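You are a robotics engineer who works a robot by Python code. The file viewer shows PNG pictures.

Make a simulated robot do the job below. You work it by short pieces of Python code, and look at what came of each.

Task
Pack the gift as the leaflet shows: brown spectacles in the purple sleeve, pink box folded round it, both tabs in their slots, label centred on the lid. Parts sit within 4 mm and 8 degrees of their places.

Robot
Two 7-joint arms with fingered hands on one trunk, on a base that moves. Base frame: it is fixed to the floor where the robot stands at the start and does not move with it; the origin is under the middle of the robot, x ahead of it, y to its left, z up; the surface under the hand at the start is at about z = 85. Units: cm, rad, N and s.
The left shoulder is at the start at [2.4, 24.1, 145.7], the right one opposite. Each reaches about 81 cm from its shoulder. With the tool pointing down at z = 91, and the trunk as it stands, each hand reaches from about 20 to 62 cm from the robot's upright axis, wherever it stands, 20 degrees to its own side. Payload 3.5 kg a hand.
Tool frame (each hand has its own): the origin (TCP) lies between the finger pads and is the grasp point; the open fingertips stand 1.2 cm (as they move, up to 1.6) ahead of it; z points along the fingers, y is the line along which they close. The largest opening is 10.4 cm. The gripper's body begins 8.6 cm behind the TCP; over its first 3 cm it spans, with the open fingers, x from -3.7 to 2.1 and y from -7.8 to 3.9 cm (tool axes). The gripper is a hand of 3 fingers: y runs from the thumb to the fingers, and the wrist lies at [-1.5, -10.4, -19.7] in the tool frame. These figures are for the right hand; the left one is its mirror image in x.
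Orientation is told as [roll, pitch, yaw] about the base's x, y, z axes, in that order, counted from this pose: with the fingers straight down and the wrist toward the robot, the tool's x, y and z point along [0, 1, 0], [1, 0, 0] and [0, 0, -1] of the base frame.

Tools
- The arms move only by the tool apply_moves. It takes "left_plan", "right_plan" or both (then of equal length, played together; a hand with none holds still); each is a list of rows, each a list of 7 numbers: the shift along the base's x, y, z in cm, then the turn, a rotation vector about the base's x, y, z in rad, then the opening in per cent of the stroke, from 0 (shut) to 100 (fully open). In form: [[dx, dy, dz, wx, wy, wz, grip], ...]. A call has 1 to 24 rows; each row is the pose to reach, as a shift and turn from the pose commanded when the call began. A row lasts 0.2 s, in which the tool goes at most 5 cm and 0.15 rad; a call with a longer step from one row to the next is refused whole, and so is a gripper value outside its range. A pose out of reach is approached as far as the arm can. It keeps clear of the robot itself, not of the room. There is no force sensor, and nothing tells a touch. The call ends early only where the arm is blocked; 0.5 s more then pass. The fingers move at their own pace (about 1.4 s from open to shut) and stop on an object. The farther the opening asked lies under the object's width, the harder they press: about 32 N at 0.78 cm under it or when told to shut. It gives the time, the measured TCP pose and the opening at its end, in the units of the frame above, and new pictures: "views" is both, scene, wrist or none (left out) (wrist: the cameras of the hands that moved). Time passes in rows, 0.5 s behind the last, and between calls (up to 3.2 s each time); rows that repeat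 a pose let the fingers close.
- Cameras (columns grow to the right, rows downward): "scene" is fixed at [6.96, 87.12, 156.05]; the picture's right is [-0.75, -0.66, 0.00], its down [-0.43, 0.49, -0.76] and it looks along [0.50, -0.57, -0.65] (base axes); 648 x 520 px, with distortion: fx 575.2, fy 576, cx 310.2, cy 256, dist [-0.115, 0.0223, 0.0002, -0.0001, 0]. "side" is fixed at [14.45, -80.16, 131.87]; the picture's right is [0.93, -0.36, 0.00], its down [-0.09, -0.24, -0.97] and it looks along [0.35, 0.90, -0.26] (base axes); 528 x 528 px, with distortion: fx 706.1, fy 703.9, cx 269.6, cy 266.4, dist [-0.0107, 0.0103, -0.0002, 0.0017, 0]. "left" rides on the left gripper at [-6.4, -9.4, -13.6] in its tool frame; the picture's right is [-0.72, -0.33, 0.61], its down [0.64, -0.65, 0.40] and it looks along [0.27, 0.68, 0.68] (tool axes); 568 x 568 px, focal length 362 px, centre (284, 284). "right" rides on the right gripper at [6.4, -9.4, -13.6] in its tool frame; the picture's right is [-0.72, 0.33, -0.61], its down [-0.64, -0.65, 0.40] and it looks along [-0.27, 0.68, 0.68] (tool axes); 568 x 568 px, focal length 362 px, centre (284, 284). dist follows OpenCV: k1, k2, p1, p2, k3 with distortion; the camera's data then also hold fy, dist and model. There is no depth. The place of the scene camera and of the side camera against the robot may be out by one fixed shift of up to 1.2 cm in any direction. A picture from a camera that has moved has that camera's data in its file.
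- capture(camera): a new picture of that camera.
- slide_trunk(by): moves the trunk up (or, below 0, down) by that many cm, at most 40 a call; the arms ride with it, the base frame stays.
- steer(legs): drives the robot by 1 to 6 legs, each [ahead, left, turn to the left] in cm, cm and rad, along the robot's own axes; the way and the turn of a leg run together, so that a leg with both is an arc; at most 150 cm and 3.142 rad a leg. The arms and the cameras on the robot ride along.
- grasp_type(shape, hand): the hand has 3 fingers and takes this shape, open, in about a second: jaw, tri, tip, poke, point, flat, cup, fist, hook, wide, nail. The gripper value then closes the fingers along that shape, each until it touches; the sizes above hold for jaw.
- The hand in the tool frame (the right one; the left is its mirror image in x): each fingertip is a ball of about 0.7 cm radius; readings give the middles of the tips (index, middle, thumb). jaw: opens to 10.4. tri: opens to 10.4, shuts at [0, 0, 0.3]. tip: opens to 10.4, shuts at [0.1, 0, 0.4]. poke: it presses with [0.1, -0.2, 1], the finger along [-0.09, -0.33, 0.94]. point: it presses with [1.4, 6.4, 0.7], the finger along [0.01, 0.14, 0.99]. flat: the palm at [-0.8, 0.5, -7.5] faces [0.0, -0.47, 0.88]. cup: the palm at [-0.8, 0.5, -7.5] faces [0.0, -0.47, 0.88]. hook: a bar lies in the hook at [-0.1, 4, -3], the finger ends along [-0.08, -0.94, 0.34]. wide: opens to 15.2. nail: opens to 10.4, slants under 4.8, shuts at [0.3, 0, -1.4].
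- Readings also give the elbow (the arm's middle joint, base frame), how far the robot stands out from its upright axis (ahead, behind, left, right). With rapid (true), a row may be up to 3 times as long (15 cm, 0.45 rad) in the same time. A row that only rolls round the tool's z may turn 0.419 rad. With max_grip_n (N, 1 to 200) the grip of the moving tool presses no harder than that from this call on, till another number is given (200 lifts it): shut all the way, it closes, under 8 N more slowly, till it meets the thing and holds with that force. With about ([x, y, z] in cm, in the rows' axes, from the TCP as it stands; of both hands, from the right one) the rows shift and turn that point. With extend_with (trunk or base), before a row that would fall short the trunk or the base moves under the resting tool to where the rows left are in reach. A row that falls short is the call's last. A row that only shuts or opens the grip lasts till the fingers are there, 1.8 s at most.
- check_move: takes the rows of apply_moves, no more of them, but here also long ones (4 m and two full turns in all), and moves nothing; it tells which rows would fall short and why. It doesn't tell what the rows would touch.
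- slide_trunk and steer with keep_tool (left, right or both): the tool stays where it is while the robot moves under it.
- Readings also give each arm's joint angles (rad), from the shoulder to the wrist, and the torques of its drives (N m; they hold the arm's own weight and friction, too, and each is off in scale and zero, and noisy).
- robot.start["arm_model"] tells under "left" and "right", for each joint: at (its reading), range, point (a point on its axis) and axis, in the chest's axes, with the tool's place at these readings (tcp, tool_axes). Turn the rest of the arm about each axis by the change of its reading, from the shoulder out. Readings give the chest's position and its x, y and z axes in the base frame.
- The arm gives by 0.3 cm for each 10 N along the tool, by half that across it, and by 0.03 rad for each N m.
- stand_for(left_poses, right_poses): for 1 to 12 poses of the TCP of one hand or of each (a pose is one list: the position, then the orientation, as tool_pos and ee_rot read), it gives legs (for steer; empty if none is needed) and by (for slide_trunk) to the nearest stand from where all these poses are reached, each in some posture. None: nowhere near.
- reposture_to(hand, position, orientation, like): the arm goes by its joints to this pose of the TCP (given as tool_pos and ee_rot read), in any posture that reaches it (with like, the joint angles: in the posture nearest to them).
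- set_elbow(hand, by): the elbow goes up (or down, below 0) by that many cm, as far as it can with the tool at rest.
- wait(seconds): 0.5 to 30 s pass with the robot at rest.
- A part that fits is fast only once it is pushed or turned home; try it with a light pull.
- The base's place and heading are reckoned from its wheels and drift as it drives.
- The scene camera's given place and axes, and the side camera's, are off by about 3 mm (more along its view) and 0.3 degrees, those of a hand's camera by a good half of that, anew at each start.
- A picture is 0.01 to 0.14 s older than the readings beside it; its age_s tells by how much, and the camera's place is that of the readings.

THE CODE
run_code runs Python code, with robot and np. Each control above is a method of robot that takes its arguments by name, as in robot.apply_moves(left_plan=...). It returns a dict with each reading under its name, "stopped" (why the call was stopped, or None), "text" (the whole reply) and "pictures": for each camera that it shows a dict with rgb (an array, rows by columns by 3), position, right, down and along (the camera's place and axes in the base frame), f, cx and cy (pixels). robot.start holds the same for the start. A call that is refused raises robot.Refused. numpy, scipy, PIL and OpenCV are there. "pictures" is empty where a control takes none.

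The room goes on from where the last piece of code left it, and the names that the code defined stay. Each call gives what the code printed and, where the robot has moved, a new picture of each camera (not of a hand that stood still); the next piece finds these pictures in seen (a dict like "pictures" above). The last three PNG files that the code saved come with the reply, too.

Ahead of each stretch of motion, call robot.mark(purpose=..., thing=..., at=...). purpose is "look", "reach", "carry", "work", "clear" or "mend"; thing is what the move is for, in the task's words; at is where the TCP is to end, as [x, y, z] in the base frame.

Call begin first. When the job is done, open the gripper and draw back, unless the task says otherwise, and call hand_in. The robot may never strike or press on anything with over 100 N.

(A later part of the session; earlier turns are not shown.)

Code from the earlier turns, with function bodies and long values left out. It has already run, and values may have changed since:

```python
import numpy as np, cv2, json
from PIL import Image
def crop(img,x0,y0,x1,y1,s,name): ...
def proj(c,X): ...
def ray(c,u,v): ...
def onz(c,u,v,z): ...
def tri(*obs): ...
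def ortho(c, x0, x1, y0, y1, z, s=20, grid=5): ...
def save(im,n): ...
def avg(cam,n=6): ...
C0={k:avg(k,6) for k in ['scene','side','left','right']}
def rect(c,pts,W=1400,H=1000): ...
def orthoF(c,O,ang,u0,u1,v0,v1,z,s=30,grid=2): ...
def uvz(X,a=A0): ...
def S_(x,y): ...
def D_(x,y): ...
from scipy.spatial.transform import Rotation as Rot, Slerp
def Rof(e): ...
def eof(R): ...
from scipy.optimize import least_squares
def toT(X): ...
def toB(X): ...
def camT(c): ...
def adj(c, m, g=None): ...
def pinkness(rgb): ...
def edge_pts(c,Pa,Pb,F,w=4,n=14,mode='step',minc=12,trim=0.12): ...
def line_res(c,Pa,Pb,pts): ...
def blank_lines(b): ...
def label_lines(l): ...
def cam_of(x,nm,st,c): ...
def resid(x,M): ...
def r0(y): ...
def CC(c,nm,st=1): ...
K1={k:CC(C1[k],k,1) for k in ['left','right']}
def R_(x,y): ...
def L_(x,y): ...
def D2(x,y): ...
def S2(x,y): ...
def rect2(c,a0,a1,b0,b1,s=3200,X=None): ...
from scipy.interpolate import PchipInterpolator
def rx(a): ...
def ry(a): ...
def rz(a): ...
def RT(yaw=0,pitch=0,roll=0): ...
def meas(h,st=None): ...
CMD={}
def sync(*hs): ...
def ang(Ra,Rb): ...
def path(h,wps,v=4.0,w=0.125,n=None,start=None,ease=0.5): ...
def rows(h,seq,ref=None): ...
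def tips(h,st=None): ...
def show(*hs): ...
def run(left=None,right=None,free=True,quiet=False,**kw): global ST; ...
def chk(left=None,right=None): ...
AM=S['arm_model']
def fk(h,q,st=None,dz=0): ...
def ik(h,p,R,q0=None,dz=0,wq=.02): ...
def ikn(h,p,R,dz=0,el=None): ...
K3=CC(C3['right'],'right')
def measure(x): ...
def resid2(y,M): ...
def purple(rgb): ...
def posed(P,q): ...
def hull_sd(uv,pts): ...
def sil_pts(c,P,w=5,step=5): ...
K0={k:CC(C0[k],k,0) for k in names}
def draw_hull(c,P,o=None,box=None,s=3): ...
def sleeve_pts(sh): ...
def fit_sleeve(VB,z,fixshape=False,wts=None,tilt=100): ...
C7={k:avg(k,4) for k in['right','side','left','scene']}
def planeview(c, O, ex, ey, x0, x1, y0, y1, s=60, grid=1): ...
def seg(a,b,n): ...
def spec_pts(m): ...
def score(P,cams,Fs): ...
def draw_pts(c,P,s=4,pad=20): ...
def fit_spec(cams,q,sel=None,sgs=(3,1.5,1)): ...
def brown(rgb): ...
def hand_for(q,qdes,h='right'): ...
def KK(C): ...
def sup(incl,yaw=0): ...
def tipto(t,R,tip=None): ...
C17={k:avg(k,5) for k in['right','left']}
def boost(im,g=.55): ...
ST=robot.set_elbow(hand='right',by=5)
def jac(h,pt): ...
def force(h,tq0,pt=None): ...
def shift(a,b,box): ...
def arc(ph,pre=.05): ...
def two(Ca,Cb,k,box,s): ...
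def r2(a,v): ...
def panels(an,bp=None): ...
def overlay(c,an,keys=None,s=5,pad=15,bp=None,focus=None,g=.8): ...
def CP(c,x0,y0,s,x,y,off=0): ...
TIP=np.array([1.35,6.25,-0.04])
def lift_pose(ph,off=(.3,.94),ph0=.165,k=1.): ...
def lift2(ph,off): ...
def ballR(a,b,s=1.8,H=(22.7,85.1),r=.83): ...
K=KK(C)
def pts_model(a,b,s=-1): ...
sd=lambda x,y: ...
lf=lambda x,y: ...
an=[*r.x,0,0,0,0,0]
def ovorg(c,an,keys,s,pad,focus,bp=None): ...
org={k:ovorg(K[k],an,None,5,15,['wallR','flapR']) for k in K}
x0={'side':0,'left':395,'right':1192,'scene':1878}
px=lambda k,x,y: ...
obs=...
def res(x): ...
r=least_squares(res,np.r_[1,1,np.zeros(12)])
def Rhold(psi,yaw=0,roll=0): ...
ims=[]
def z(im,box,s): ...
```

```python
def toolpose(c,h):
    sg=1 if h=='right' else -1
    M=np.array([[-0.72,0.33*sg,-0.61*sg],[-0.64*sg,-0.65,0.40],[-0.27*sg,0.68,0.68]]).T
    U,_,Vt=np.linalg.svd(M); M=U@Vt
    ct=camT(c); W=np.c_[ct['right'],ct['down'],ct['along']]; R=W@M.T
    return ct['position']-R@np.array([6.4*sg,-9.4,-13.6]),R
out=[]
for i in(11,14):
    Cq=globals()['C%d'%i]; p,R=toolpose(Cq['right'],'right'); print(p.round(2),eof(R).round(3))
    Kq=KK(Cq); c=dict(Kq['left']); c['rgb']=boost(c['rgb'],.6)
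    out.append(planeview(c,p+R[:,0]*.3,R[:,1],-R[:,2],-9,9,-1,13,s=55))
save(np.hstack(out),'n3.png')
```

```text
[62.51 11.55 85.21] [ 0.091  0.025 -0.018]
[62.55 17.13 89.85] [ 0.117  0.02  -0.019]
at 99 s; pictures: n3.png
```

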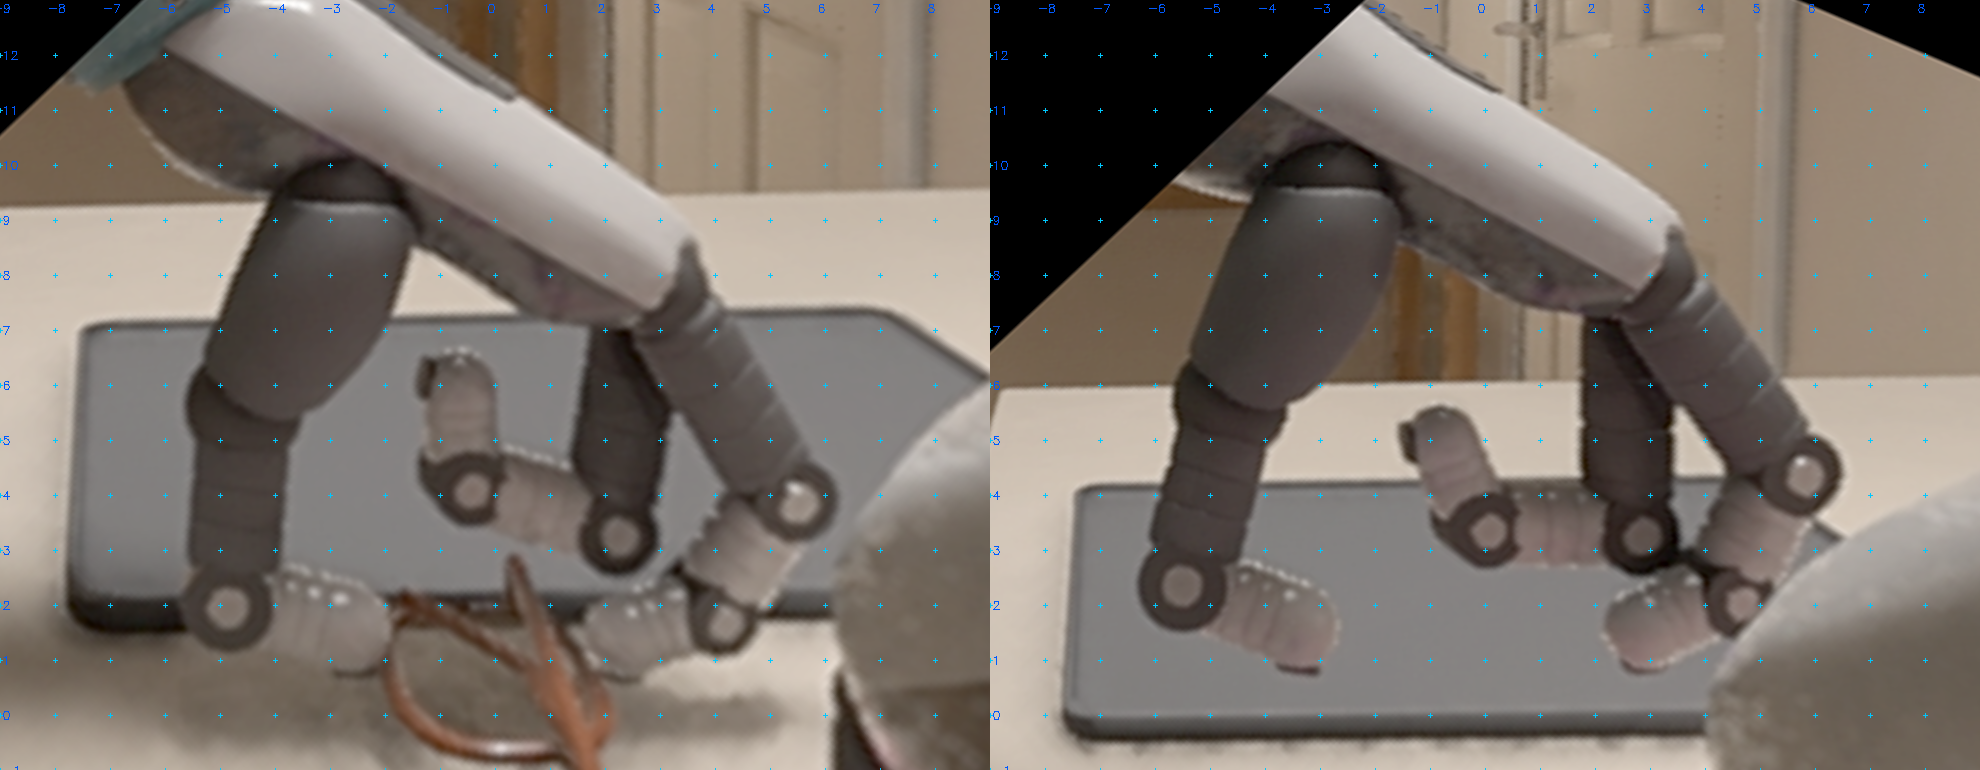

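View /workdir/runs/start0/n3.png

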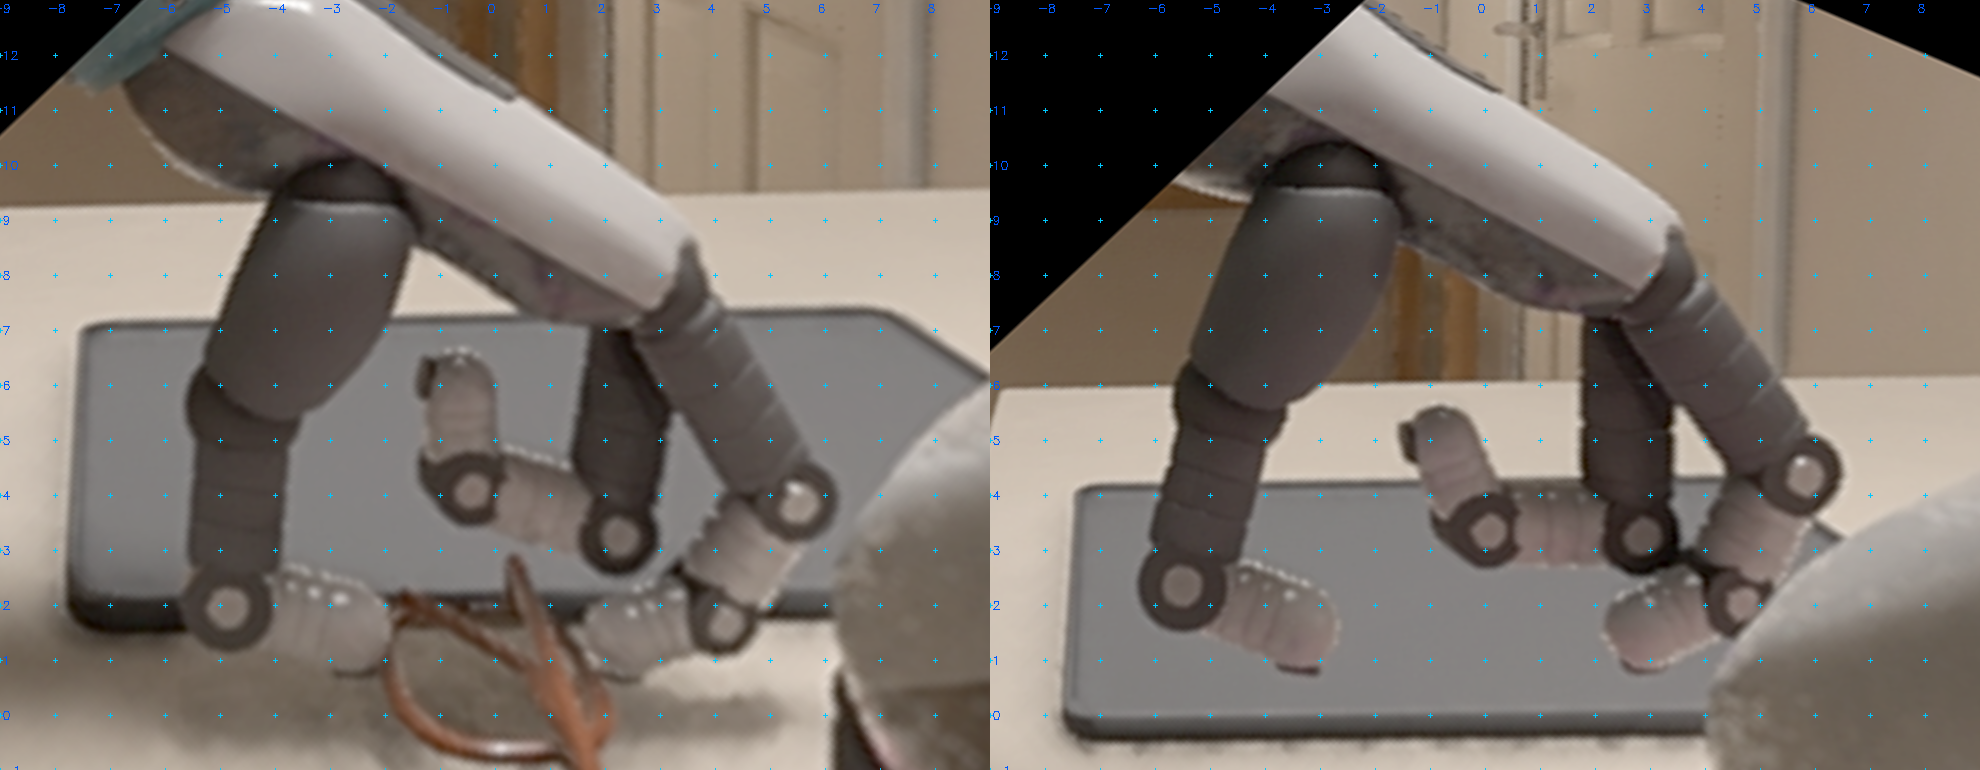

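```python
def wire(c,segs,s=4,pad=20,g=.55,box=None):
    im=cv2.resize(boost(c['rgb'],g),None,fx=s,fy=s,interpolation=cv2.INTER_CUBIC); U=[]
    for a,b in segs:
        a=np.array(a,float);b=np.array(b,float); Q=seg(a,b,max(3,int(np.linalg.norm(a-b)*3))); Q=Q[(Q-c['position'])@c['along']>1]
        if not len(Q): continue
        uv=proj(c,Q); U.append(uv)
        for p in uv: cv2.circle(im,tuple(np.clip(((p+.5)*s-.5).round(),-1e4,1e4).astype(int)),1,(0,255,0),-1)
    U=np.vstack(U); a=np.clip((U.min(0)-pad)*s,0,None).astype(int);b=np.clip((U.max(0)+pad)*s,0,1e4).astype(int)
    if box: a=np.array(box[:2])*s; b=np.array(box[2:])*s
    return im[a[1]:b[1],a[0]:b[0]]
def boxsegs(u0,u1,v0,v1,z0,z1):
    P=[[u0,v0],[u1,v0],[u1,v1],[u0,v1]]; S=[]
    for i in range(4):
        a,b=P[i],P[(i+1)%4]; S+=[([*a,z0],[*b,z0]),([*a,z1],[*b,z1]),([*a,z0],[*a,z1])]
    return S
def hcat(ims):
    H=max(i.shape[0] for i in ims); return np.hstack([np.pad(i,((0,H-i.shape[0]),(0,4),(0,0))) for i in ims])
Pn=panels([0]*7); S=boxsegs(57.7,68.5,52.6,64.4,84.97,92.3)+[(Pn[k][i],Pn[k][(i+1)%4]) for k in('wallL','flapL') for i in range(4)]
K17_=KK(C17); K7_=KK(C7)
save(hcat([wire(K['right'],S,4),wire(K['side'],S,6),wire(K17_['right'],S,4)]),'d1.png')
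print([ (n,list(globals()[n].keys())) for n in('K0','K1','K2','K3')])
save(hcat([wire(KK({'scene':C0['scene']})['scene'],S,5) if False else wire(K3[k],S,3) for k in K3]),'d2.png')
```

```text
[('K0', ['left', 'right', 'scene', 'side']), ('K1', ['left', 'right']), ('K2', ['position', 'right', 'down', 'along', 'f', 'cx', 'cy', 'age_s', 'rgb']), ('K3', ['position', 'right', 'down', 'along', 'f', 'cx', 'cy', 'age_s', 'rgb'])]
Traceback (most recent call last):
  File "code82", line 22, in <module>
    save(hcat([wire(KK({'scene':C0['scene']})['scene'],S,5) if False else wire(K3[k],S,3) for k in K3]),'d2.png')
                                                                          ~~~~^^^^^^^^^^^
  File "code82", line 2, in wire
    im=cv2.resize(boost(c['rgb'],g),None,fx=s,fy=s,interpolation=cv2.INTER_CUBIC); U=[]
                        ~^^^^^^^
IndexError: only integers, slices (`:`), ellipsis (`...`), numpy.newaxis (`None`) and integer or boolean arrays are valid indices
at 99 s; pictures: none, as the robot has not moved
```

```python
save(hcat([wire(K0['scene'],S,5),wire(K0['left'],S,3),wire(K1['left'],S,3)]),'d2.png')
```

```text
at 99 s; pictures: none, as the robot has not moved
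```

View /workdir/runs/start0/d1.png

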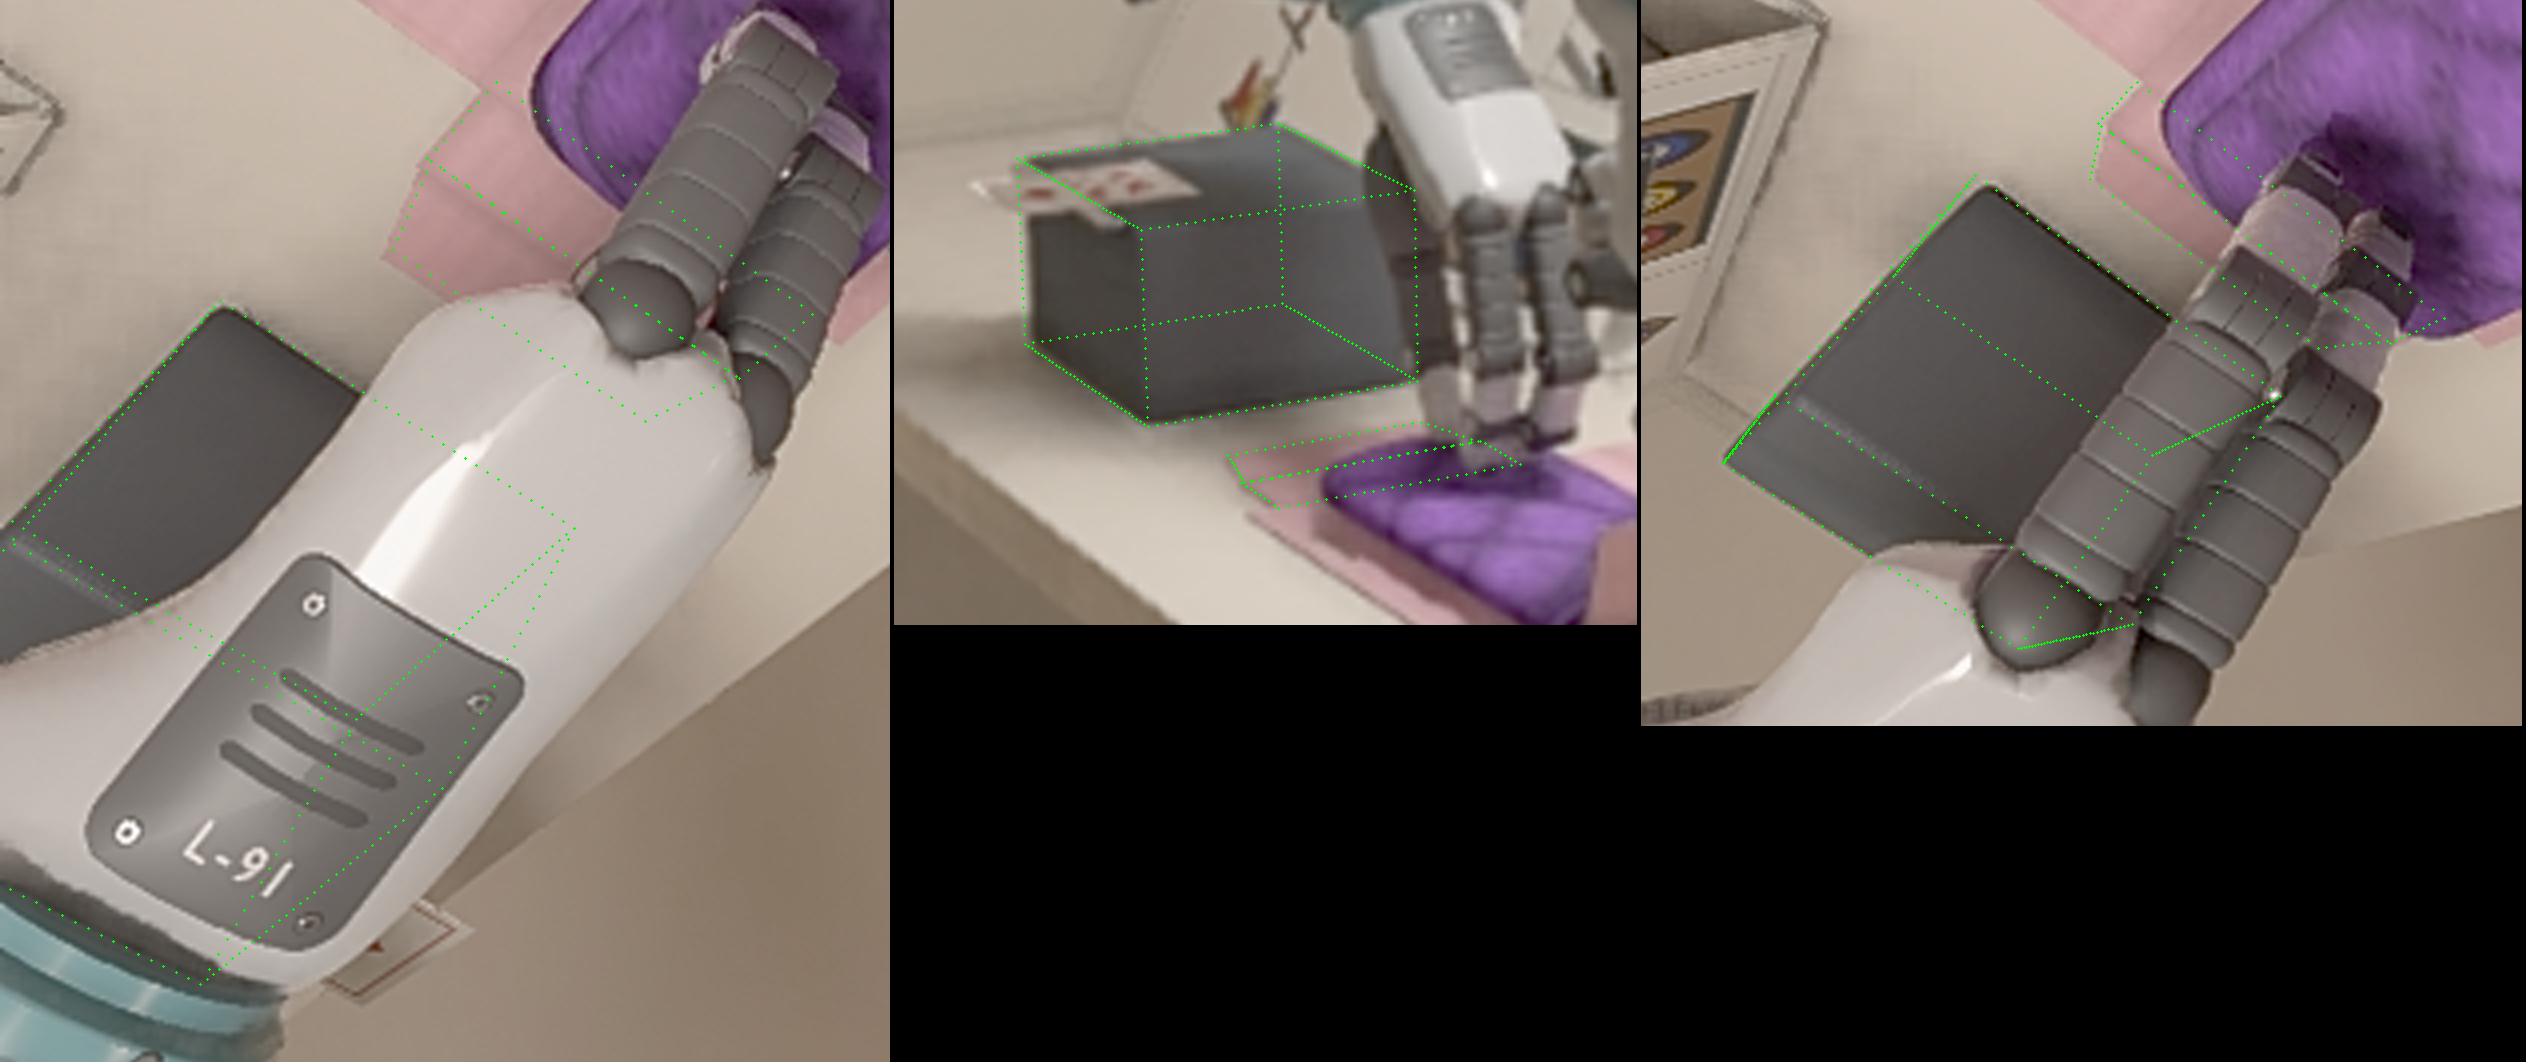

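```python
import json,glob
L=[]
for f in sorted(glob.glob('pics/*.json')):
    j=json.load(open(f)); L.append((f,j))
print(L[-1])
prev=None
for f,j in L:
    if 'right' in f:
        p,R=toolpose({**{k:np.array(j[k]) for k in('position','right','down','along')},**{k:j[k] for k in('f','cx','cy')}},'right')
        t=p+R@TIP
        if prev is None or np.linalg.norm(t-prev)>.03: print(f,t.round(2),'incl',round(float(np.arcsin(-R[2,2])+.14),2))
        prev=t
```

```text
('pics/587_side.json', {'position': [14.45, -80.17, 131.87], 'right': [0.9318, -0.363, 0.0], 'down': [-0.0947, -0.243, -0.9654], 'along': [0.3505, 0.8995, -0.2608], 'f': 706.1, 'cx': 269.6, 'cy': 266.4, 'fy': 703.9, 'dist': [-0.0107, 0.0103, -0.0002, 0.0017, 0], 'model': 'radial', 'age_s': 0.098})
pics/000_right.json [ 53.18  -6.33 117.69] incl 1.7
code84:11: RuntimeWarning: invalid value encountered in arcsin
  if prev is None or np.linalg.norm(t-prev)>.03: print(f,t.round(2),'incl',round(float(np.arcsin(-R[2,2])+.14),2))
pics/028_right.json [ 75.79  31.14 117.55] incl nan
pics/047_right.json [ 78.42   7.1  118.11] incl 1.7
pics/053_right.json [ 78.4    7.14 100.19] incl 1.7
pics/066_right.json [77.84 -2.31 86.92] incl 1.7
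pics/086_right.json [77.87 -2.42 86.85] incl 1.68
pics/088_right.json [68.43 33.42 88.1 ] incl 1.68
pics/103_right.json [68.8  32.54 89.75] incl 1.68
pics/122_right.json [64.07 -3.2  90.21] incl 1.7
pics/140_right.json [64.95 -4.55 85.24] incl 1.71
pics/155_right.json [65.05 -4.49 85.  ] incl 1.7
pics/157_right.json [65.05 -4.49 84.81] incl 1.7
pics/167_right.json [65.11 -4.36 87.19] incl 1.7
pics/181_right.json [68.78 12.77 85.22] incl 1.62
pics/199_right.json [68.81 17.17 85.05] incl 1.59
pics/207_right.json [68.87 23.2  85.28] incl 1.59
pics/216_right.json [68.83 18.34 89.93] incl 1.59
pics/235_right.json [68.83 18.33 90.04] incl 1.59
pics/237_right.json [62.46 16.47 87.38] incl 0.12
pics/255_right.json [62.51 21.82 86.17] incl 0.09
pics/265_right.json [62.62 24.47 86.07] incl 0.08
pics/278_right.json [62.25 15.05 86.05] incl 0.2
pics/308_right.json [62.18 15.03 86.17] incl 0.2
pics/326_right.json [62.19 15.06 86.14] incl 0.2
pics/328_right.json [62.29 14.99 85.48] incl 0.2
pics/330_right.json [62.35 15.34 85.42] incl 0.2
pics/344_right.json [62.36 15.83 85.46] incl 0.21
pics/358_right.json [62.3  16.05 85.51] incl 0.2
pics/372_right.json [62.19 16.27 87.14] incl 0.2
pics/386_right.json [62.24 16.   85.4 ] incl 0.19
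pics/395_right.json [62.07 16.28 85.95] incl 0.19
pics/405_right.json [62.22 16.22 86.61] incl 0.2
pics/415_right.json [62.3  17.46 88.8 ] incl -0.09
pics/426_right.json [61.98 17.21 87.78] incl 0.56
pics/437_right.json [62.48 16.46 86.79] incl 0.19
pics/455_right.json [62.42 16.99 88.13] incl 0.4
pics/465_right.json [62.4  18.46 90.08] incl 0.69
pics/479_right.json [62.25 15.71 86.65] incl 0.18
pics/497_right.json [62.16 22.34 90.21] incl 0.25
pics/515_right.json [62.19 24.95 88.8 ] incl 0.56
pics/563_right.json [62.33 25.   88.47] incl 0.56
pics/582_right.json [62.36 24.16 92.6 ] incl 0.55
at 99 s; pictures: none, as the robot has not moved
```

```python
def load(i,cam):
    best=None
    for f,j in L:
        n=int(f[5:8])
        if f.endswith(cam+'.json') and 0<=n-i<14:
            im=np.array(Image.open(f[:-4]+'png').convert('RGB')).astype(float)
            if best is None: best=[j,[im]]
            else: best[1].append(im)
    if best is None: return None
    c={k:(np.array(v) if isinstance(v,list) and k!='dist' else v) for k,v in best[0].items()}; c['rgb']=np.mean(best[1][:3],0).astype(np.uint8); return c
rowsim=[]
for i in(358,372,395,405,415,426,437,455,465,479):
    r=[]
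    cr=load(i,'right'); p,R=toolpose(cr,'right'); t=p+R@TIP
    for cam,hw_,s in(('right',30,5),('left',30,5),('scene',15,10)):
        c=load(i-1,cam)
        if c is None: r.append(np.zeros((300,300,3),np.uint8)); continue
        k=KK({cam:c})[cam]; x,y=proj(k,t[None]+[0,.5,-.3])[0].round().astype(int)
        im=z(c['rgb'],(x-hw_,y-hw_,x+hw_,y+hw_),s).copy(); cv2.putText(im,str(i),(3,15),0,.5,(255,255,0),1); r.append(im)
    rowsim.append(np.hstack(r))
save(np.hstack([np.vstack(rowsim[:5]),np.vstack(rowsim[5:])]),'att.png')
```

```text
at 99 s; pictures: att.png
```

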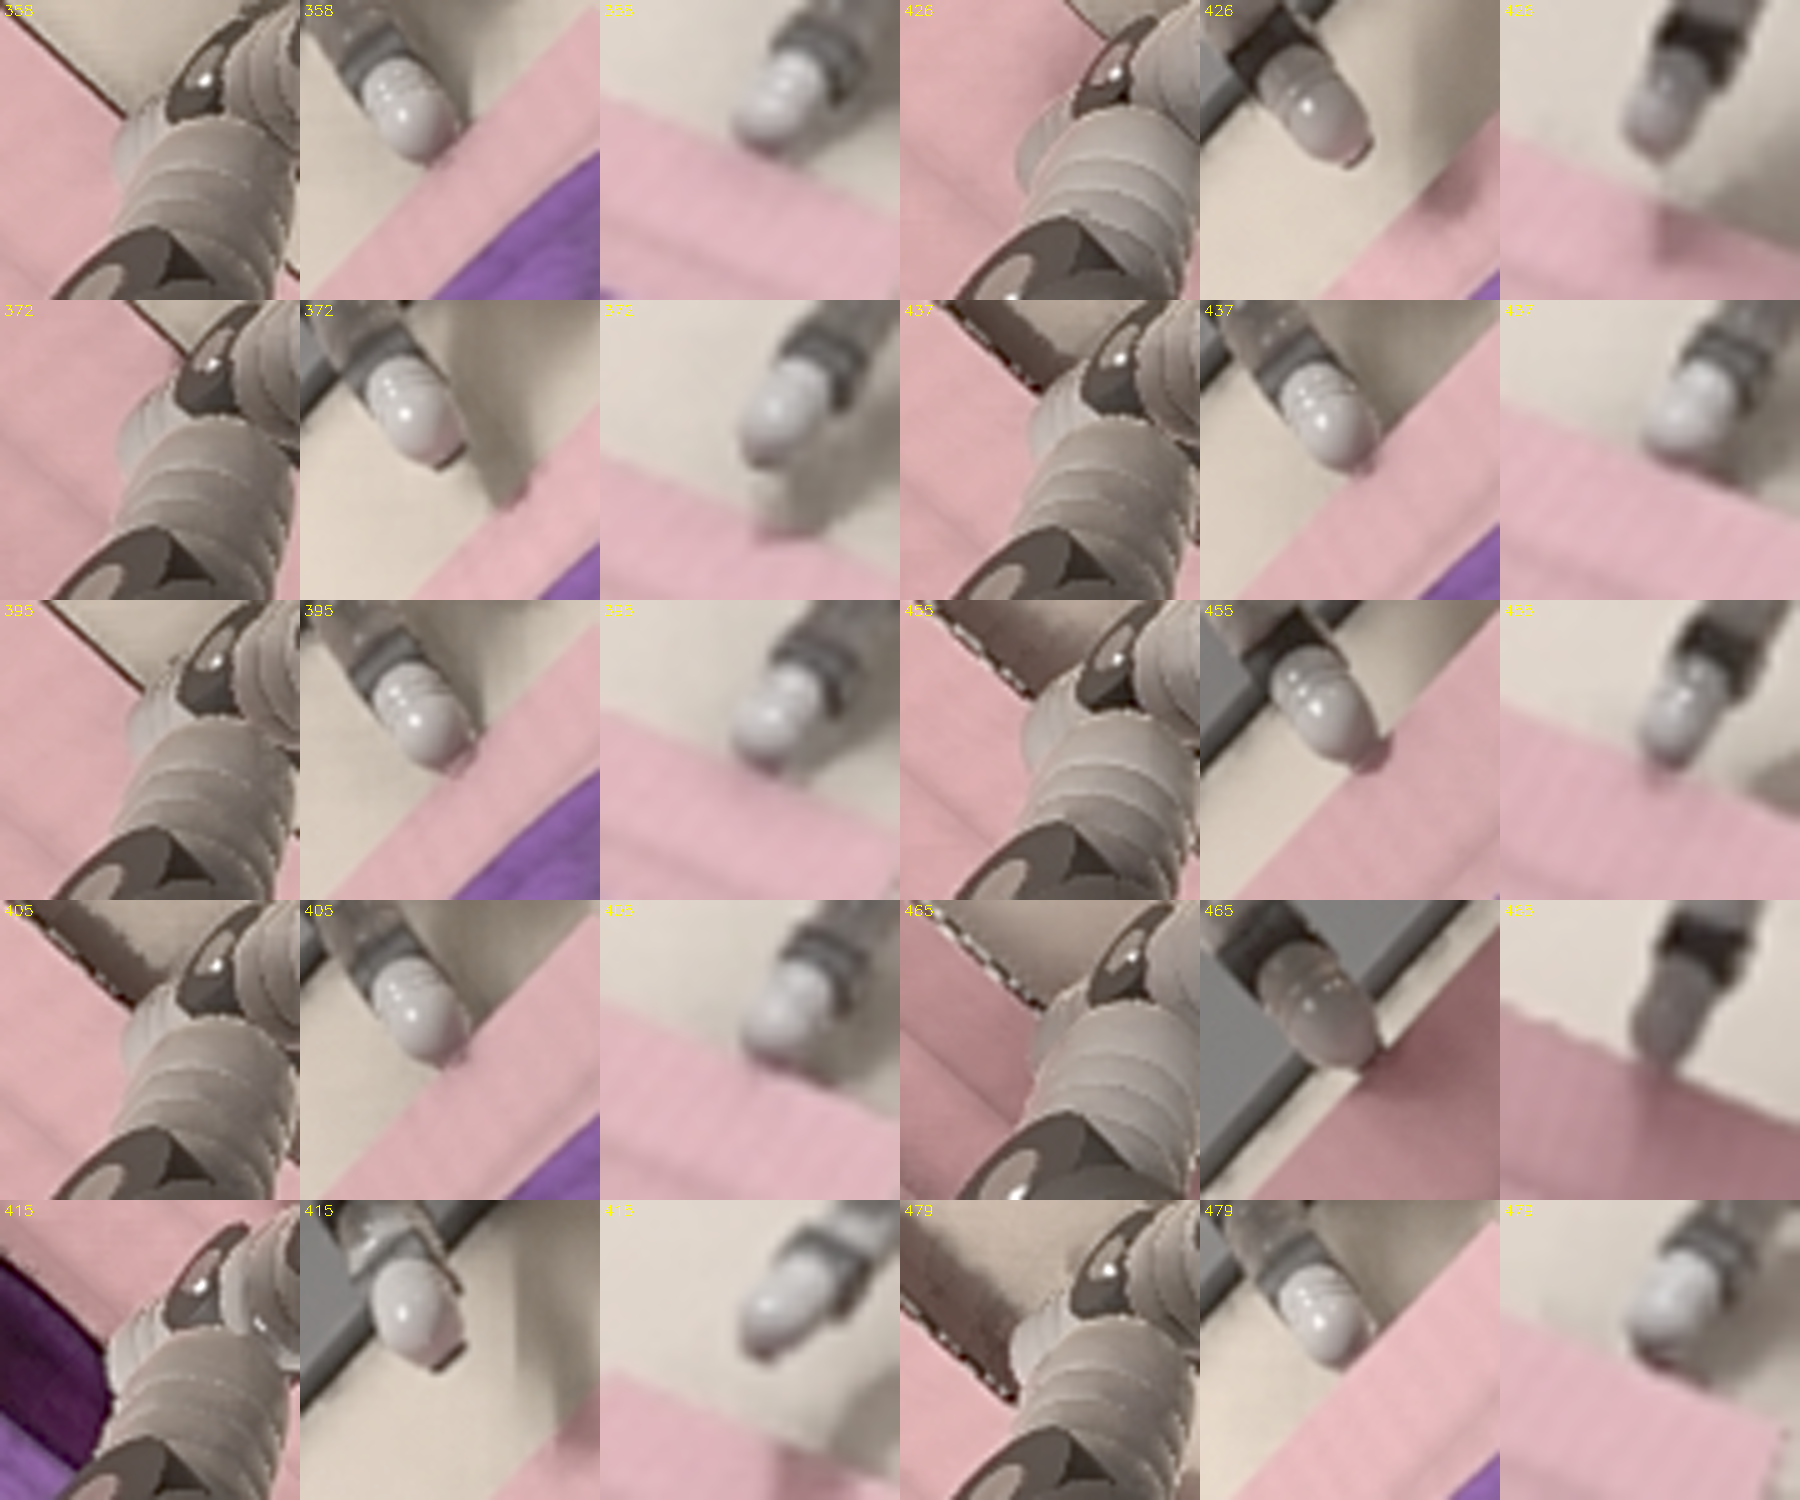

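```python
def hpts(h,p,R,shape='jaw'):
    sg=1 if h=='right' else -1
    P=np.array([[6.4*sg,-9.4,-13.6],[-1.5*sg,-10.4,-19.7],[0,-6,0],[0,6,0],[0,3.5,-8],[0,-5,-10],[0,-8,-14],[0,6,-4]])
    return p+P@R.T
PSI=np.radians(28); RH=Rhold(PSI)
p0,R0_=CMD['right']; p1=np.array([58.3,22.0,94.0])
q0=np.array(ST['right_joint angles']); q1,e,el=ikn('right',p1,RH); print(q1.round(2),e,el,np.degrees(ang(R0_,RH)))
LH=hpts('left',*meas('left'))
def jpath(h,q0,q1,P,n=8):
    f=PchipInterpolator(np.linspace(0,1,len(P)),np.array(P)); return [(f(t),fk(h,q0+(q1-q0)*t)[1]) for t in np.linspace(0,1,n+1)[1:]]
for name,W in(('joint',jpath('right',q0,q1,[p0,[59,21,99],[58,20,97],p1])),('slerp',[(PchipInterpolator(np.linspace(0,1,4),np.array([p0,[59,21,99],[58,20,97],p1]))(t),Slerp([0,1],Rot.from_matrix([R0_,RH]))(t).as_matrix()) for t in np.linspace(0,1,9)[1:]])):
    q=q0; Rp=R0_; tot=0
    for p,R in W:
        q,e=ik('right',p,R,q,wq=.05); H=hpts('right',p,R); tot+=ang(Rp,R); Rp=R
        print(name,p.round(0),q.round(2),round(e,2),'cam',H[0].round(0),'wr',H[1].round(0),'minz',H[:,2].min().round(1),'dL',np.linalg.norm(H[:,None]-LH[None],axis=2).min().round(1))
    print(tot)
```

```text
[ 0.13  0.76 -0.99  2.34 -0.29 -0.67 -0.47] 0.00011899545349057675 [ 29.48  -13.658 104.128] 146.96306054989503
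joint [60. 24. 99.] [ 1.39  0.87 -1.7   2.08  1.41 -0.81  2.26] 0.0 cam [ 65.  17. 114.] wr [ 59.   9. 115.] minz 93.7 dL 8.8
joint [59. 22. 99.] [ 1.4   0.97 -1.73  2.11  1.37 -0.68  1.75] 0.0 cam [ 61.  16. 116.] wr [ 58.   6. 115.] minz 95.1 dL 10.0
joint [59. 21. 99.] [ 1.42  1.02 -1.78  2.16  1.24 -0.56  1.36] 0.0 cam [ 56.  15. 115.] wr [ 57.   5. 115.] minz 97.0 dL 10.1
joint [58. 20. 98.] [ 1.39  1.05 -1.8   2.23  0.94 -0.48  1.14] 0.0 cam [ 51.  14. 113.] wr [ 54.   5. 114.] minz 98.3 dL 9.9
joint [58. 20. 97.] [ 1.28  1.08 -1.76  2.31  0.51 -0.48  1.01] 0.0 cam [ 47.  13. 109.] wr [ 51.   5. 113.] minz 95.8 dL 9.4
joint [58. 20. 96.] [ 1.14  1.06 -1.74  2.38  0.06 -0.57  0.86] 0.0 cam [ 44.  13. 104.] wr [ 48.   7. 111.] minz 94.2 dL 8.5
joint [58. 21. 95.] [ 1.04  0.98 -1.81  2.4  -0.33 -0.75  0.63] 0.0 cam [43. 13. 99.] wr [ 45.   9. 108.] minz 93.7 dL 7.0
joint [58. 22. 94.] [ 0.98  0.83 -1.93  2.34 -0.62 -0.96  0.31] 0.0 cam [43. 13. 95.] wr [ 42.  12. 105.] minz 94.0 dL 5.5
3.9320325188258924
slerp [60. 24. 99.] [ 1.31  0.91 -1.65  2.12  1.5  -0.78  2.96] 0.0 cam [ 66.  12. 110.] wr [ 57.   8. 114.] minz 93.2 dL 9.4
slerp [59. 22. 99.] [ 1.81  0.89 -2.35  2.18  1.83 -0.23  2.98] 0.0 cam [ 64.   7. 108.] wr [ 55.   5. 113.] minz 93.5 dL 11.1
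slerp [59. 21. 99.] [ 1.8   0.94 -2.44  2.23  2.03 -0.03  2.98] 0.0 cam [ 60.   4. 105.] wr [ 52.   3. 111.] minz 94.0 dL 11.4
slerp [58. 20. 98.] [ 1.67  1.01 -2.4   2.28  2.2   0.14  2.98] 0.0 cam [ 57.   3. 102.] wr [ 49.   3. 109.] minz 94.1 dL 11.2
slerp [58. 20. 97.] [ 1.42  1.07 -2.22  2.32  2.34  0.28  2.98] 0.0 cam [53.  3. 99.] wr [ 47.   3. 107.] minz 94.2 dL 10.6
slerp [58. 20. 96.] [ 1.07  1.08 -1.92  2.34  2.48  0.43  2.98] 0.0 cam [49.  5. 97.] wr [ 44.   5. 106.] minz 94.3 dL 9.3
slerp [58. 21. 95.] [ 0.7   1.01 -1.58  2.36  2.6   0.59  2.98] 0.0 cam [46.  8. 95.] wr [ 43.   8. 105.] minz 94.3 dL 7.6
slerp [58. 22. 94.] [ 0.4   0.85 -1.29  2.34  2.69  0.75  2.98] 0.0 cam [43. 13. 95.] wr [ 42.  12. 105.] minz 94.0 dL 5.5
2.564989285403457
at 99 s; pictures: none, as the robot has not moved
```

```python
W=jpath('right',q0,q1,[p0,[59.5,21.5,99],[59,20,97],p1])
sR=path('right',[(p,R,100) for p,R in W],w=.14,ease=.2); print(len(sR))
chk(right=sR[1::2]+[(np.array(p),RH,100) for p in([60.5,24,89.5],[60.5,27.5,88.5],[60.8,32.3,88.3],[57,32.3,88.8],[53,32.3,89.5],[53,26,92])])
for p in([83,36,84.4],[83,32,84.4]):
    for pit in(0,.3,.6,.8): 
        q,e,el=ikn('left',np.array(p,float),RT(0,pit)); print(p,pit,q.round(2),round(e,2),el.round(0), RT(0,pit)[:,2].round(2))
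```

```text
30
right hand would fall short: row 13, 14, 20, 21 (row 13: joint 5, 7 at its end (1 is at the shoulder); short by 0.1 cm and 0.698 rad; another posture of the arm reaches the last pose; with extend_with the robot looks for a place from which the rows are in reach)
right fingertips at the last pose, as now bent (base frame): [[47.2, 39.7, 90.7], [44.2, 32.1, 95.4], [45.2, 36.1, 91.6]]
[83, 36, 84.4] 0 [ 0.98  0.14 -1.14  1.    0.34 -1.01  0.95] 0.0 [ 51.  55. 110.] [ 0.  0. -1.]
[83, 36, 84.4] 0.3 [ 1.2  -0.17 -1.03  0.25  0.71 -0.97  0.48] 0.01 [ 54.  46. 116.] [-0.3   0.   -0.96]
[83, 36, 84.4] 0.6 [ 1.26 -0.16 -1.27  0.2   1.1  -1.08  0.4 ] 4.06 [ 54.  46. 117.] [-0.56  0.   -0.83]
[83, 36, 84.4] 0.8 [ 1.28 -0.14 -1.33  0.2   1.23 -1.17  0.38] 6.86 [ 55.  46. 117.] [-0.72  0.   -0.7 ]
[83, 32, 84.4] 0 [ 1.02  0.02 -1.21  0.87  0.34 -0.99  1.  ] 0.0 [ 52.  51. 111.] [ 0.  0. -1.]
[83, 32, 84.4] 0.3 [ 1.22 -0.25 -1.24  0.2   0.87 -0.92  0.56] 0.89 [ 53.  43. 117.] [-0.3   0.   -0.96]
[83, 32, 84.4] 0.6 [ 1.26 -0.21 -1.35  0.2   1.15 -1.05  0.47] 4.84 [ 54.  44. 117.] [-0.56  0.   -0.83]
[83, 32, 84.4] 0.8 [ 1.28 -0.2  -1.35  0.2   1.24 -1.14  0.44] 7.58 [ 54.  45. 117.] [-0.72  0.   -0.7 ]
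at 99 s; pictures: scene, side
```

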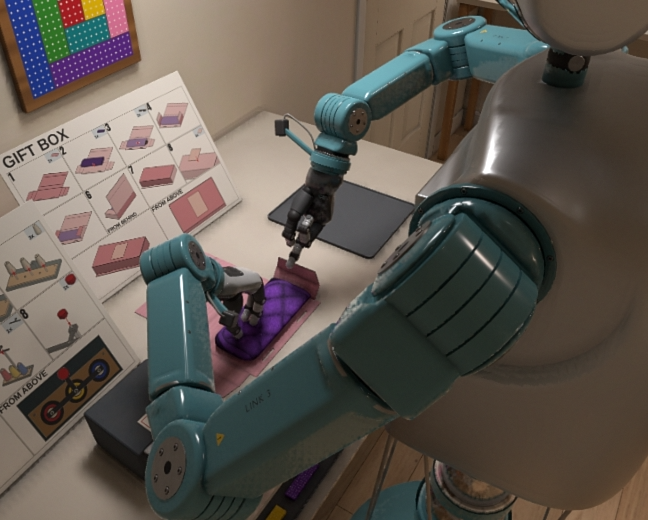

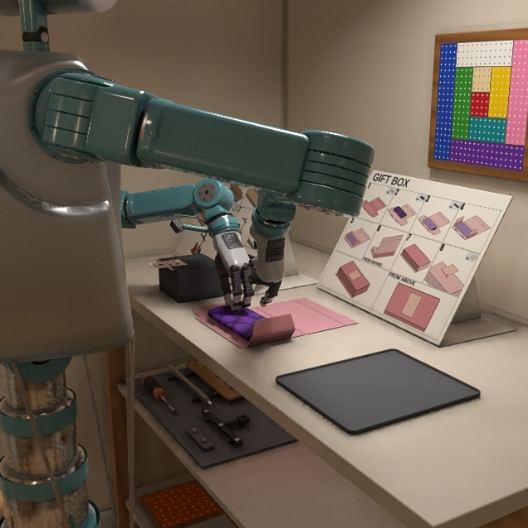

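```python
def jpath(h,q0,q1,P,n=8,bump=np.zeros(7)):
    f=PchipInterpolator(np.linspace(0,1,len(P)),np.array(P)); return [(f(t),fk(h,q0+(q1-q0)*t+np.array(bump)*np.sin(np.pi*t))[1]) for t in np.linspace(0,1,n+1)[1:]]
p1=np.array([59.0,22.0,94.0])
for b in(-.3,-.5,-.7):
    W=jpath('right',q0,q1,[p0,[60,21.5,99],[60,20.5,98],p1],bump=[0,0,0,0,0,b,0])
    sR=path('right',[(p,R,100) for p,R in W],w=.14,ease=.2); print(b,len(sR))
    for p,R in W:
        H=hpts('right',p,R); print('   ',p.round(0),R[:,2].round(2),'cam',H[0].round(0),'wr',H[1].round(0),'minz',H[:,2].min().round(1),'dL',np.linalg.norm(H[:,None]-LH[None],axis=2).min().round(1))
    chk(right=sR[1::2]+[(np.array(p),RH,100) for p in([60.5,24,89.5],[60.5,27.5,88.5],[60.8,32.3,88.3],[57,32.3,88.8],[53,32.3,89.5],[53,26,92])])
```

```text
-0.3 29
    [60. 24. 99.] [-0.24  0.84 -0.49] cam [ 65.  19. 115.] wr [ 60.  11. 117.] minz 93.8 dL 9.1
    [60. 22. 99.] [-0.39  0.67 -0.64] cam [ 62.  20. 116.] wr [ 59.  10. 118.] minz 95.0 dL 10.4
    [60. 21. 99.] [-0.4   0.46 -0.79] cam [ 58.  20. 117.] wr [ 58.  10. 118.] minz 96.5 dL 10.5
    [60. 21. 99.] [-0.27  0.26 -0.92] cam [ 53.  20. 115.] wr [ 56.  11. 118.] minz 97.7 dL 9.9
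    [60. 21. 98.] [-0.03  0.11 -0.99] cam [ 49.  18. 112.] wr [ 53.  11. 117.] minz 97.9 dL 9.1
    [60. 21. 97.] [ 0.29  0.02 -0.96] cam [ 46.  16. 107.] wr [ 50.  11. 115.] minz 96.3 dL 7.9
    [60. 21. 96.] [ 0.62 -0.02 -0.78] cam [ 44.  14. 101.] wr [ 46.  11. 110.] minz 94.9 dL 6.2
    [59. 22. 94.] [ 0.88 -0.   -0.47] cam [44. 13. 95.] wr [ 42.  12. 105.] minz 94.0 dL 5.0
right hand would fall short: row 12, 13, 14, 19, 20 (row 12: joint 5, 7 at its end (1 is at the shoulder); short by 0.3 cm and 1.082 rad; another posture of the arm reaches the last pose; with extend_with the robot looks for a place from which the rows are in reach)
right fingertips at the last pose, as now bent (base frame): [[47.2, 39.7, 90.7], [44.2, 32.1, 95.4], [45.2, 36.1, 91.6]]
-0.5 29
    [60. 24. 99.] [-0.26  0.8  -0.55] cam [ 66.  20. 115.] wr [ 60.  12. 118.] minz 93.9 dL 9.5
    [60. 22. 99.] [-0.4   0.58 -0.71] cam [ 63.  22. 117.] wr [ 60.  13. 119.] minz 95.1 dL 11.0
    [60. 21. 99.] [-0.42  0.32 -0.85] cam [ 59.  23. 117.] wr [ 59.  14. 120.] minz 96.2 dL 10.9
    [60. 21. 99.] [-0.31  0.1  -0.95] cam [ 54.  23. 115.] wr [ 57.  15. 120.] minz 97.1 dL 10.1
    [60. 21. 98.] [-0.08 -0.05 -1.  ] cam [ 50.  21. 113.] wr [ 54.  14. 119.] minz 97.6 dL 9.0
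    [60. 21. 97.] [ 0.24 -0.11 -0.96] cam [ 46.  18. 108.] wr [ 50.  14. 116.] minz 97.1 dL 7.6
    [60. 21. 96.] [ 0.6  -0.09 -0.79] cam [ 44.  15. 102.] wr [ 46.  13. 111.] minz 95.3 dL 5.9
    [59. 22. 94.] [ 0.88 -0.   -0.47] cam [44. 13. 95.] wr [ 42.  12. 105.] minz 94.0 dL 5.0
right hand would fall short: row 12, 13, 14, 19, 20 (row 12: joint 5, 7 at its end (1 is at the shoulder); short by 0.1 cm and 1.082 rad; another posture of the arm reaches the last pose; with extend_with the robot looks for a place from which the rows are in reach)
right fingertips at the last pose, as now bent (base frame): [[47.2, 39.7, 90.7], [44.2, 32.1, 95.4], [45.2, 36.1, 91.6]]
-0.7 29
    [60. 24. 99.] [-0.27  0.75 -0.6 ] cam [ 66.  21. 115.] wr [ 60.  14. 119.] minz 94.1 dL 9.8
    [60. 22. 99.] [-0.42  0.48 -0.77] cam [ 63.  24. 116.] wr [ 60.  16. 120.] minz 95.3 dL 11.5
    [60. 21. 99.] [-0.45  0.18 -0.88] cam [ 59.  26. 116.] wr [ 59.  18. 121.] minz 96.1 dL 11.5
    [60. 21. 99.] [-0.35 -0.06 -0.93] cam [ 55.  26. 115.] wr [ 58.  19. 121.] minz 96.6 dL 10.5
    [60. 21. 98.] [-0.14 -0.21 -0.97] cam [ 51.  24. 113.] wr [ 55.  18. 120.] minz 96.9 dL 9.0
    [60. 21. 97.] [ 0.19 -0.24 -0.95] cam [ 46.  21. 109.] wr [ 51.  17. 117.] minz 97.0 dL 7.4
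    [60. 21. 96.] [ 0.57 -0.16 -0.8 ] cam [ 44.  16. 103.] wr [ 46.  14. 112.] minz 95.7 dL 5.6
    [59. 22. 94.] [ 0.88 -0.   -0.47] cam [44. 13. 95.] wr [ 42.  12. 105.] minz 94.0 dL 5.0
right hand would fall short: row 12, 13, 14, 19, 20 (row 12: joint 5, 7 at its end (1 is at the shoulder); short by 0.2 cm and 1.082 rad; another posture of the arm reaches the last pose; with extend_with the robot looks for a place from which the rows are in reach)
right fingertips at the last pose, as now bent (base frame): [[47.2, 39.7, 90.7], [44.2, 32.1, 95.4], [45.2, 36.1, 91.6]]
at 99 s; pictures: scene, side
```

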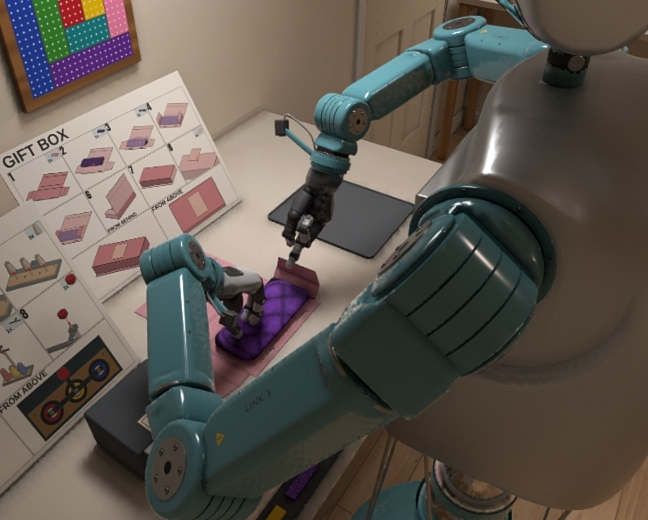

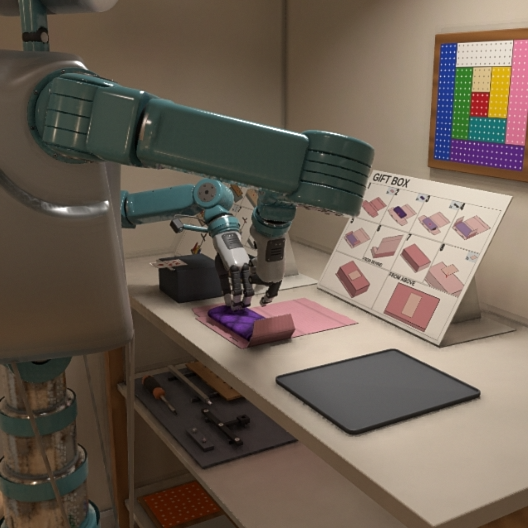

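```python
def rows(h,seq,ref=None):
    p0,Rs=ref or CMD[h]; out=[]; pr=np.zeros(3)
    for p,R,g in seq:
        r=Rot.from_matrix(R@Rs.T).as_rotvec(); n=np.linalg.norm(r)
        if n>1.5:
            r2_=r-2*np.pi*r/n
            if np.linalg.norm(r2_-pr)<np.linalg.norm(r-pr): r=r2_
        pr=r; out.append([*map(float,toB(p-p0)),*map(float,toB(r)),float(np.clip(g,0,100))])
    return out
W=jpath('right',q0,q1,[p0,[60,21.5,99],[59.5,20,98],p1],bump=[0,0,0,0,0,-.3,0])
sR=path('right',[(p,R,100) for p,R in W],w=.14,ease=.2); print(len(sR))
chk(right=sR[1::2]+[(np.array(p),RH,100) for p in([60.5,24,89.5],[60.5,27.5,88.5],[60.8,32.3,88.3],[57,32.3,88.8],[53,32.3,89.5],[53,26,92])])
```

```text
29
right hand would fall short: row 19, 20 (row 19: the arm would meet the robot's body; short by 1.3 cm and 0.0 rad; another posture of the arm reaches the last pose; with extend_with the robot looks for a place from which the rows are in reach)
right fingertips at the last pose, as now bent (base frame): [[47.2, 39.7, 90.7], [44.2, 32.1, 95.4], [45.2, 36.1, 91.6]]
at 99 s; pictures: scene, side
```

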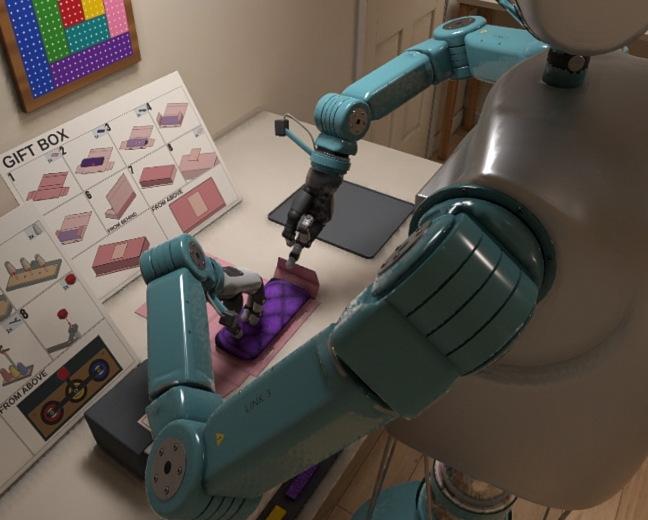

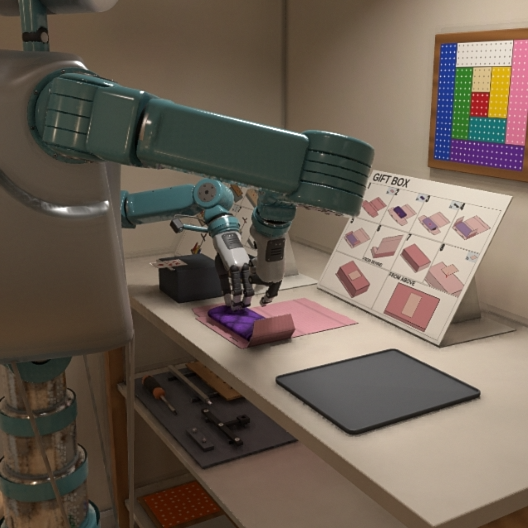

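```python
robot.mark(purpose='reach',thing='right top flap of the pink box',at=toB(p1).tolist())
run(right=sR,free=('right',))
if not ST['stopped']:
    ST=robot.grasp_type(shape='wide',hand='right'); sync('right'); show()
```

```text
right tcp [59.06 21.72 93.92] rpy [-1.085 -0.002  1.573] err [ 0.06 -0.28 -0.08] [ 0.002 -0.003  0.002] w 9.59 point
   tips [[58.38, 28.03, 92.67], [54.33, 20.99, 97.38], [55.87, 24.85, 93.58]] tool [[1.43, 6.31, 0.0], [-0.85, -0.71, -5.8], [1.79, 3.14, -2.65]]
   q [1.213, 0.759, -2.178, 2.321, -0.66, -1.042, 0.506] tq [7.75, 1.7, 4.11, 3.74, -0.64, -0.13, 0.18] elbow [ 48. -14. 116.]
t 106.7 chest [ 24.9  29.6 127.6] stopped None
left tcp [62.65 36.98 88.77] rpy [ 0.005 -0.001 -1.561] err [0.25 0.18 0.47] [-0.001 -0.005  0.01 ] w 2.13 jaw
   tips [[61.98, 35.3, 88.43], [63.79, 35.23, 88.42], [62.62, 38.72, 88.48]] tool [[-0.69, 1.68, 0.34], [1.12, 1.76, 0.36], [-0.01, -1.74, 0.29]]
   q [0.639, 0.501, -0.813, 1.733, 1.187, -1.283, -0.778] tq [6.34, 2.56, 0.79, 0.9, -0.49, -0.23, -0.11] elbow [ 43.  66. 105.]
right tcp [59.09 21.74 93.93] rpy [-1.085 -0.002  1.573] err [0. 0. 0.] [0. 0. 0.] w 12.64 wide
   tips [[57.57, 29.93, 93.98], [58.8, 29.21, 95.32], [57.88, 13.62, 94.28]] tool [[0.67, 8.19, -1.35], [-1.09, 7.47, -0.89], [0.25, -8.12, -1.26]]
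   q [1.213, 0.757, -2.176, 2.321, -0.658, -1.042, 0.506] tq [8.65, 0.6, 4.29, 3.93, -0.57, -0.15, 0.13] elbow [ 48. -14. 116.]
t 107.6 chest [ 24.9  29.6 127.6] stopped None
at 108 s; pictures: scene, right, side
```

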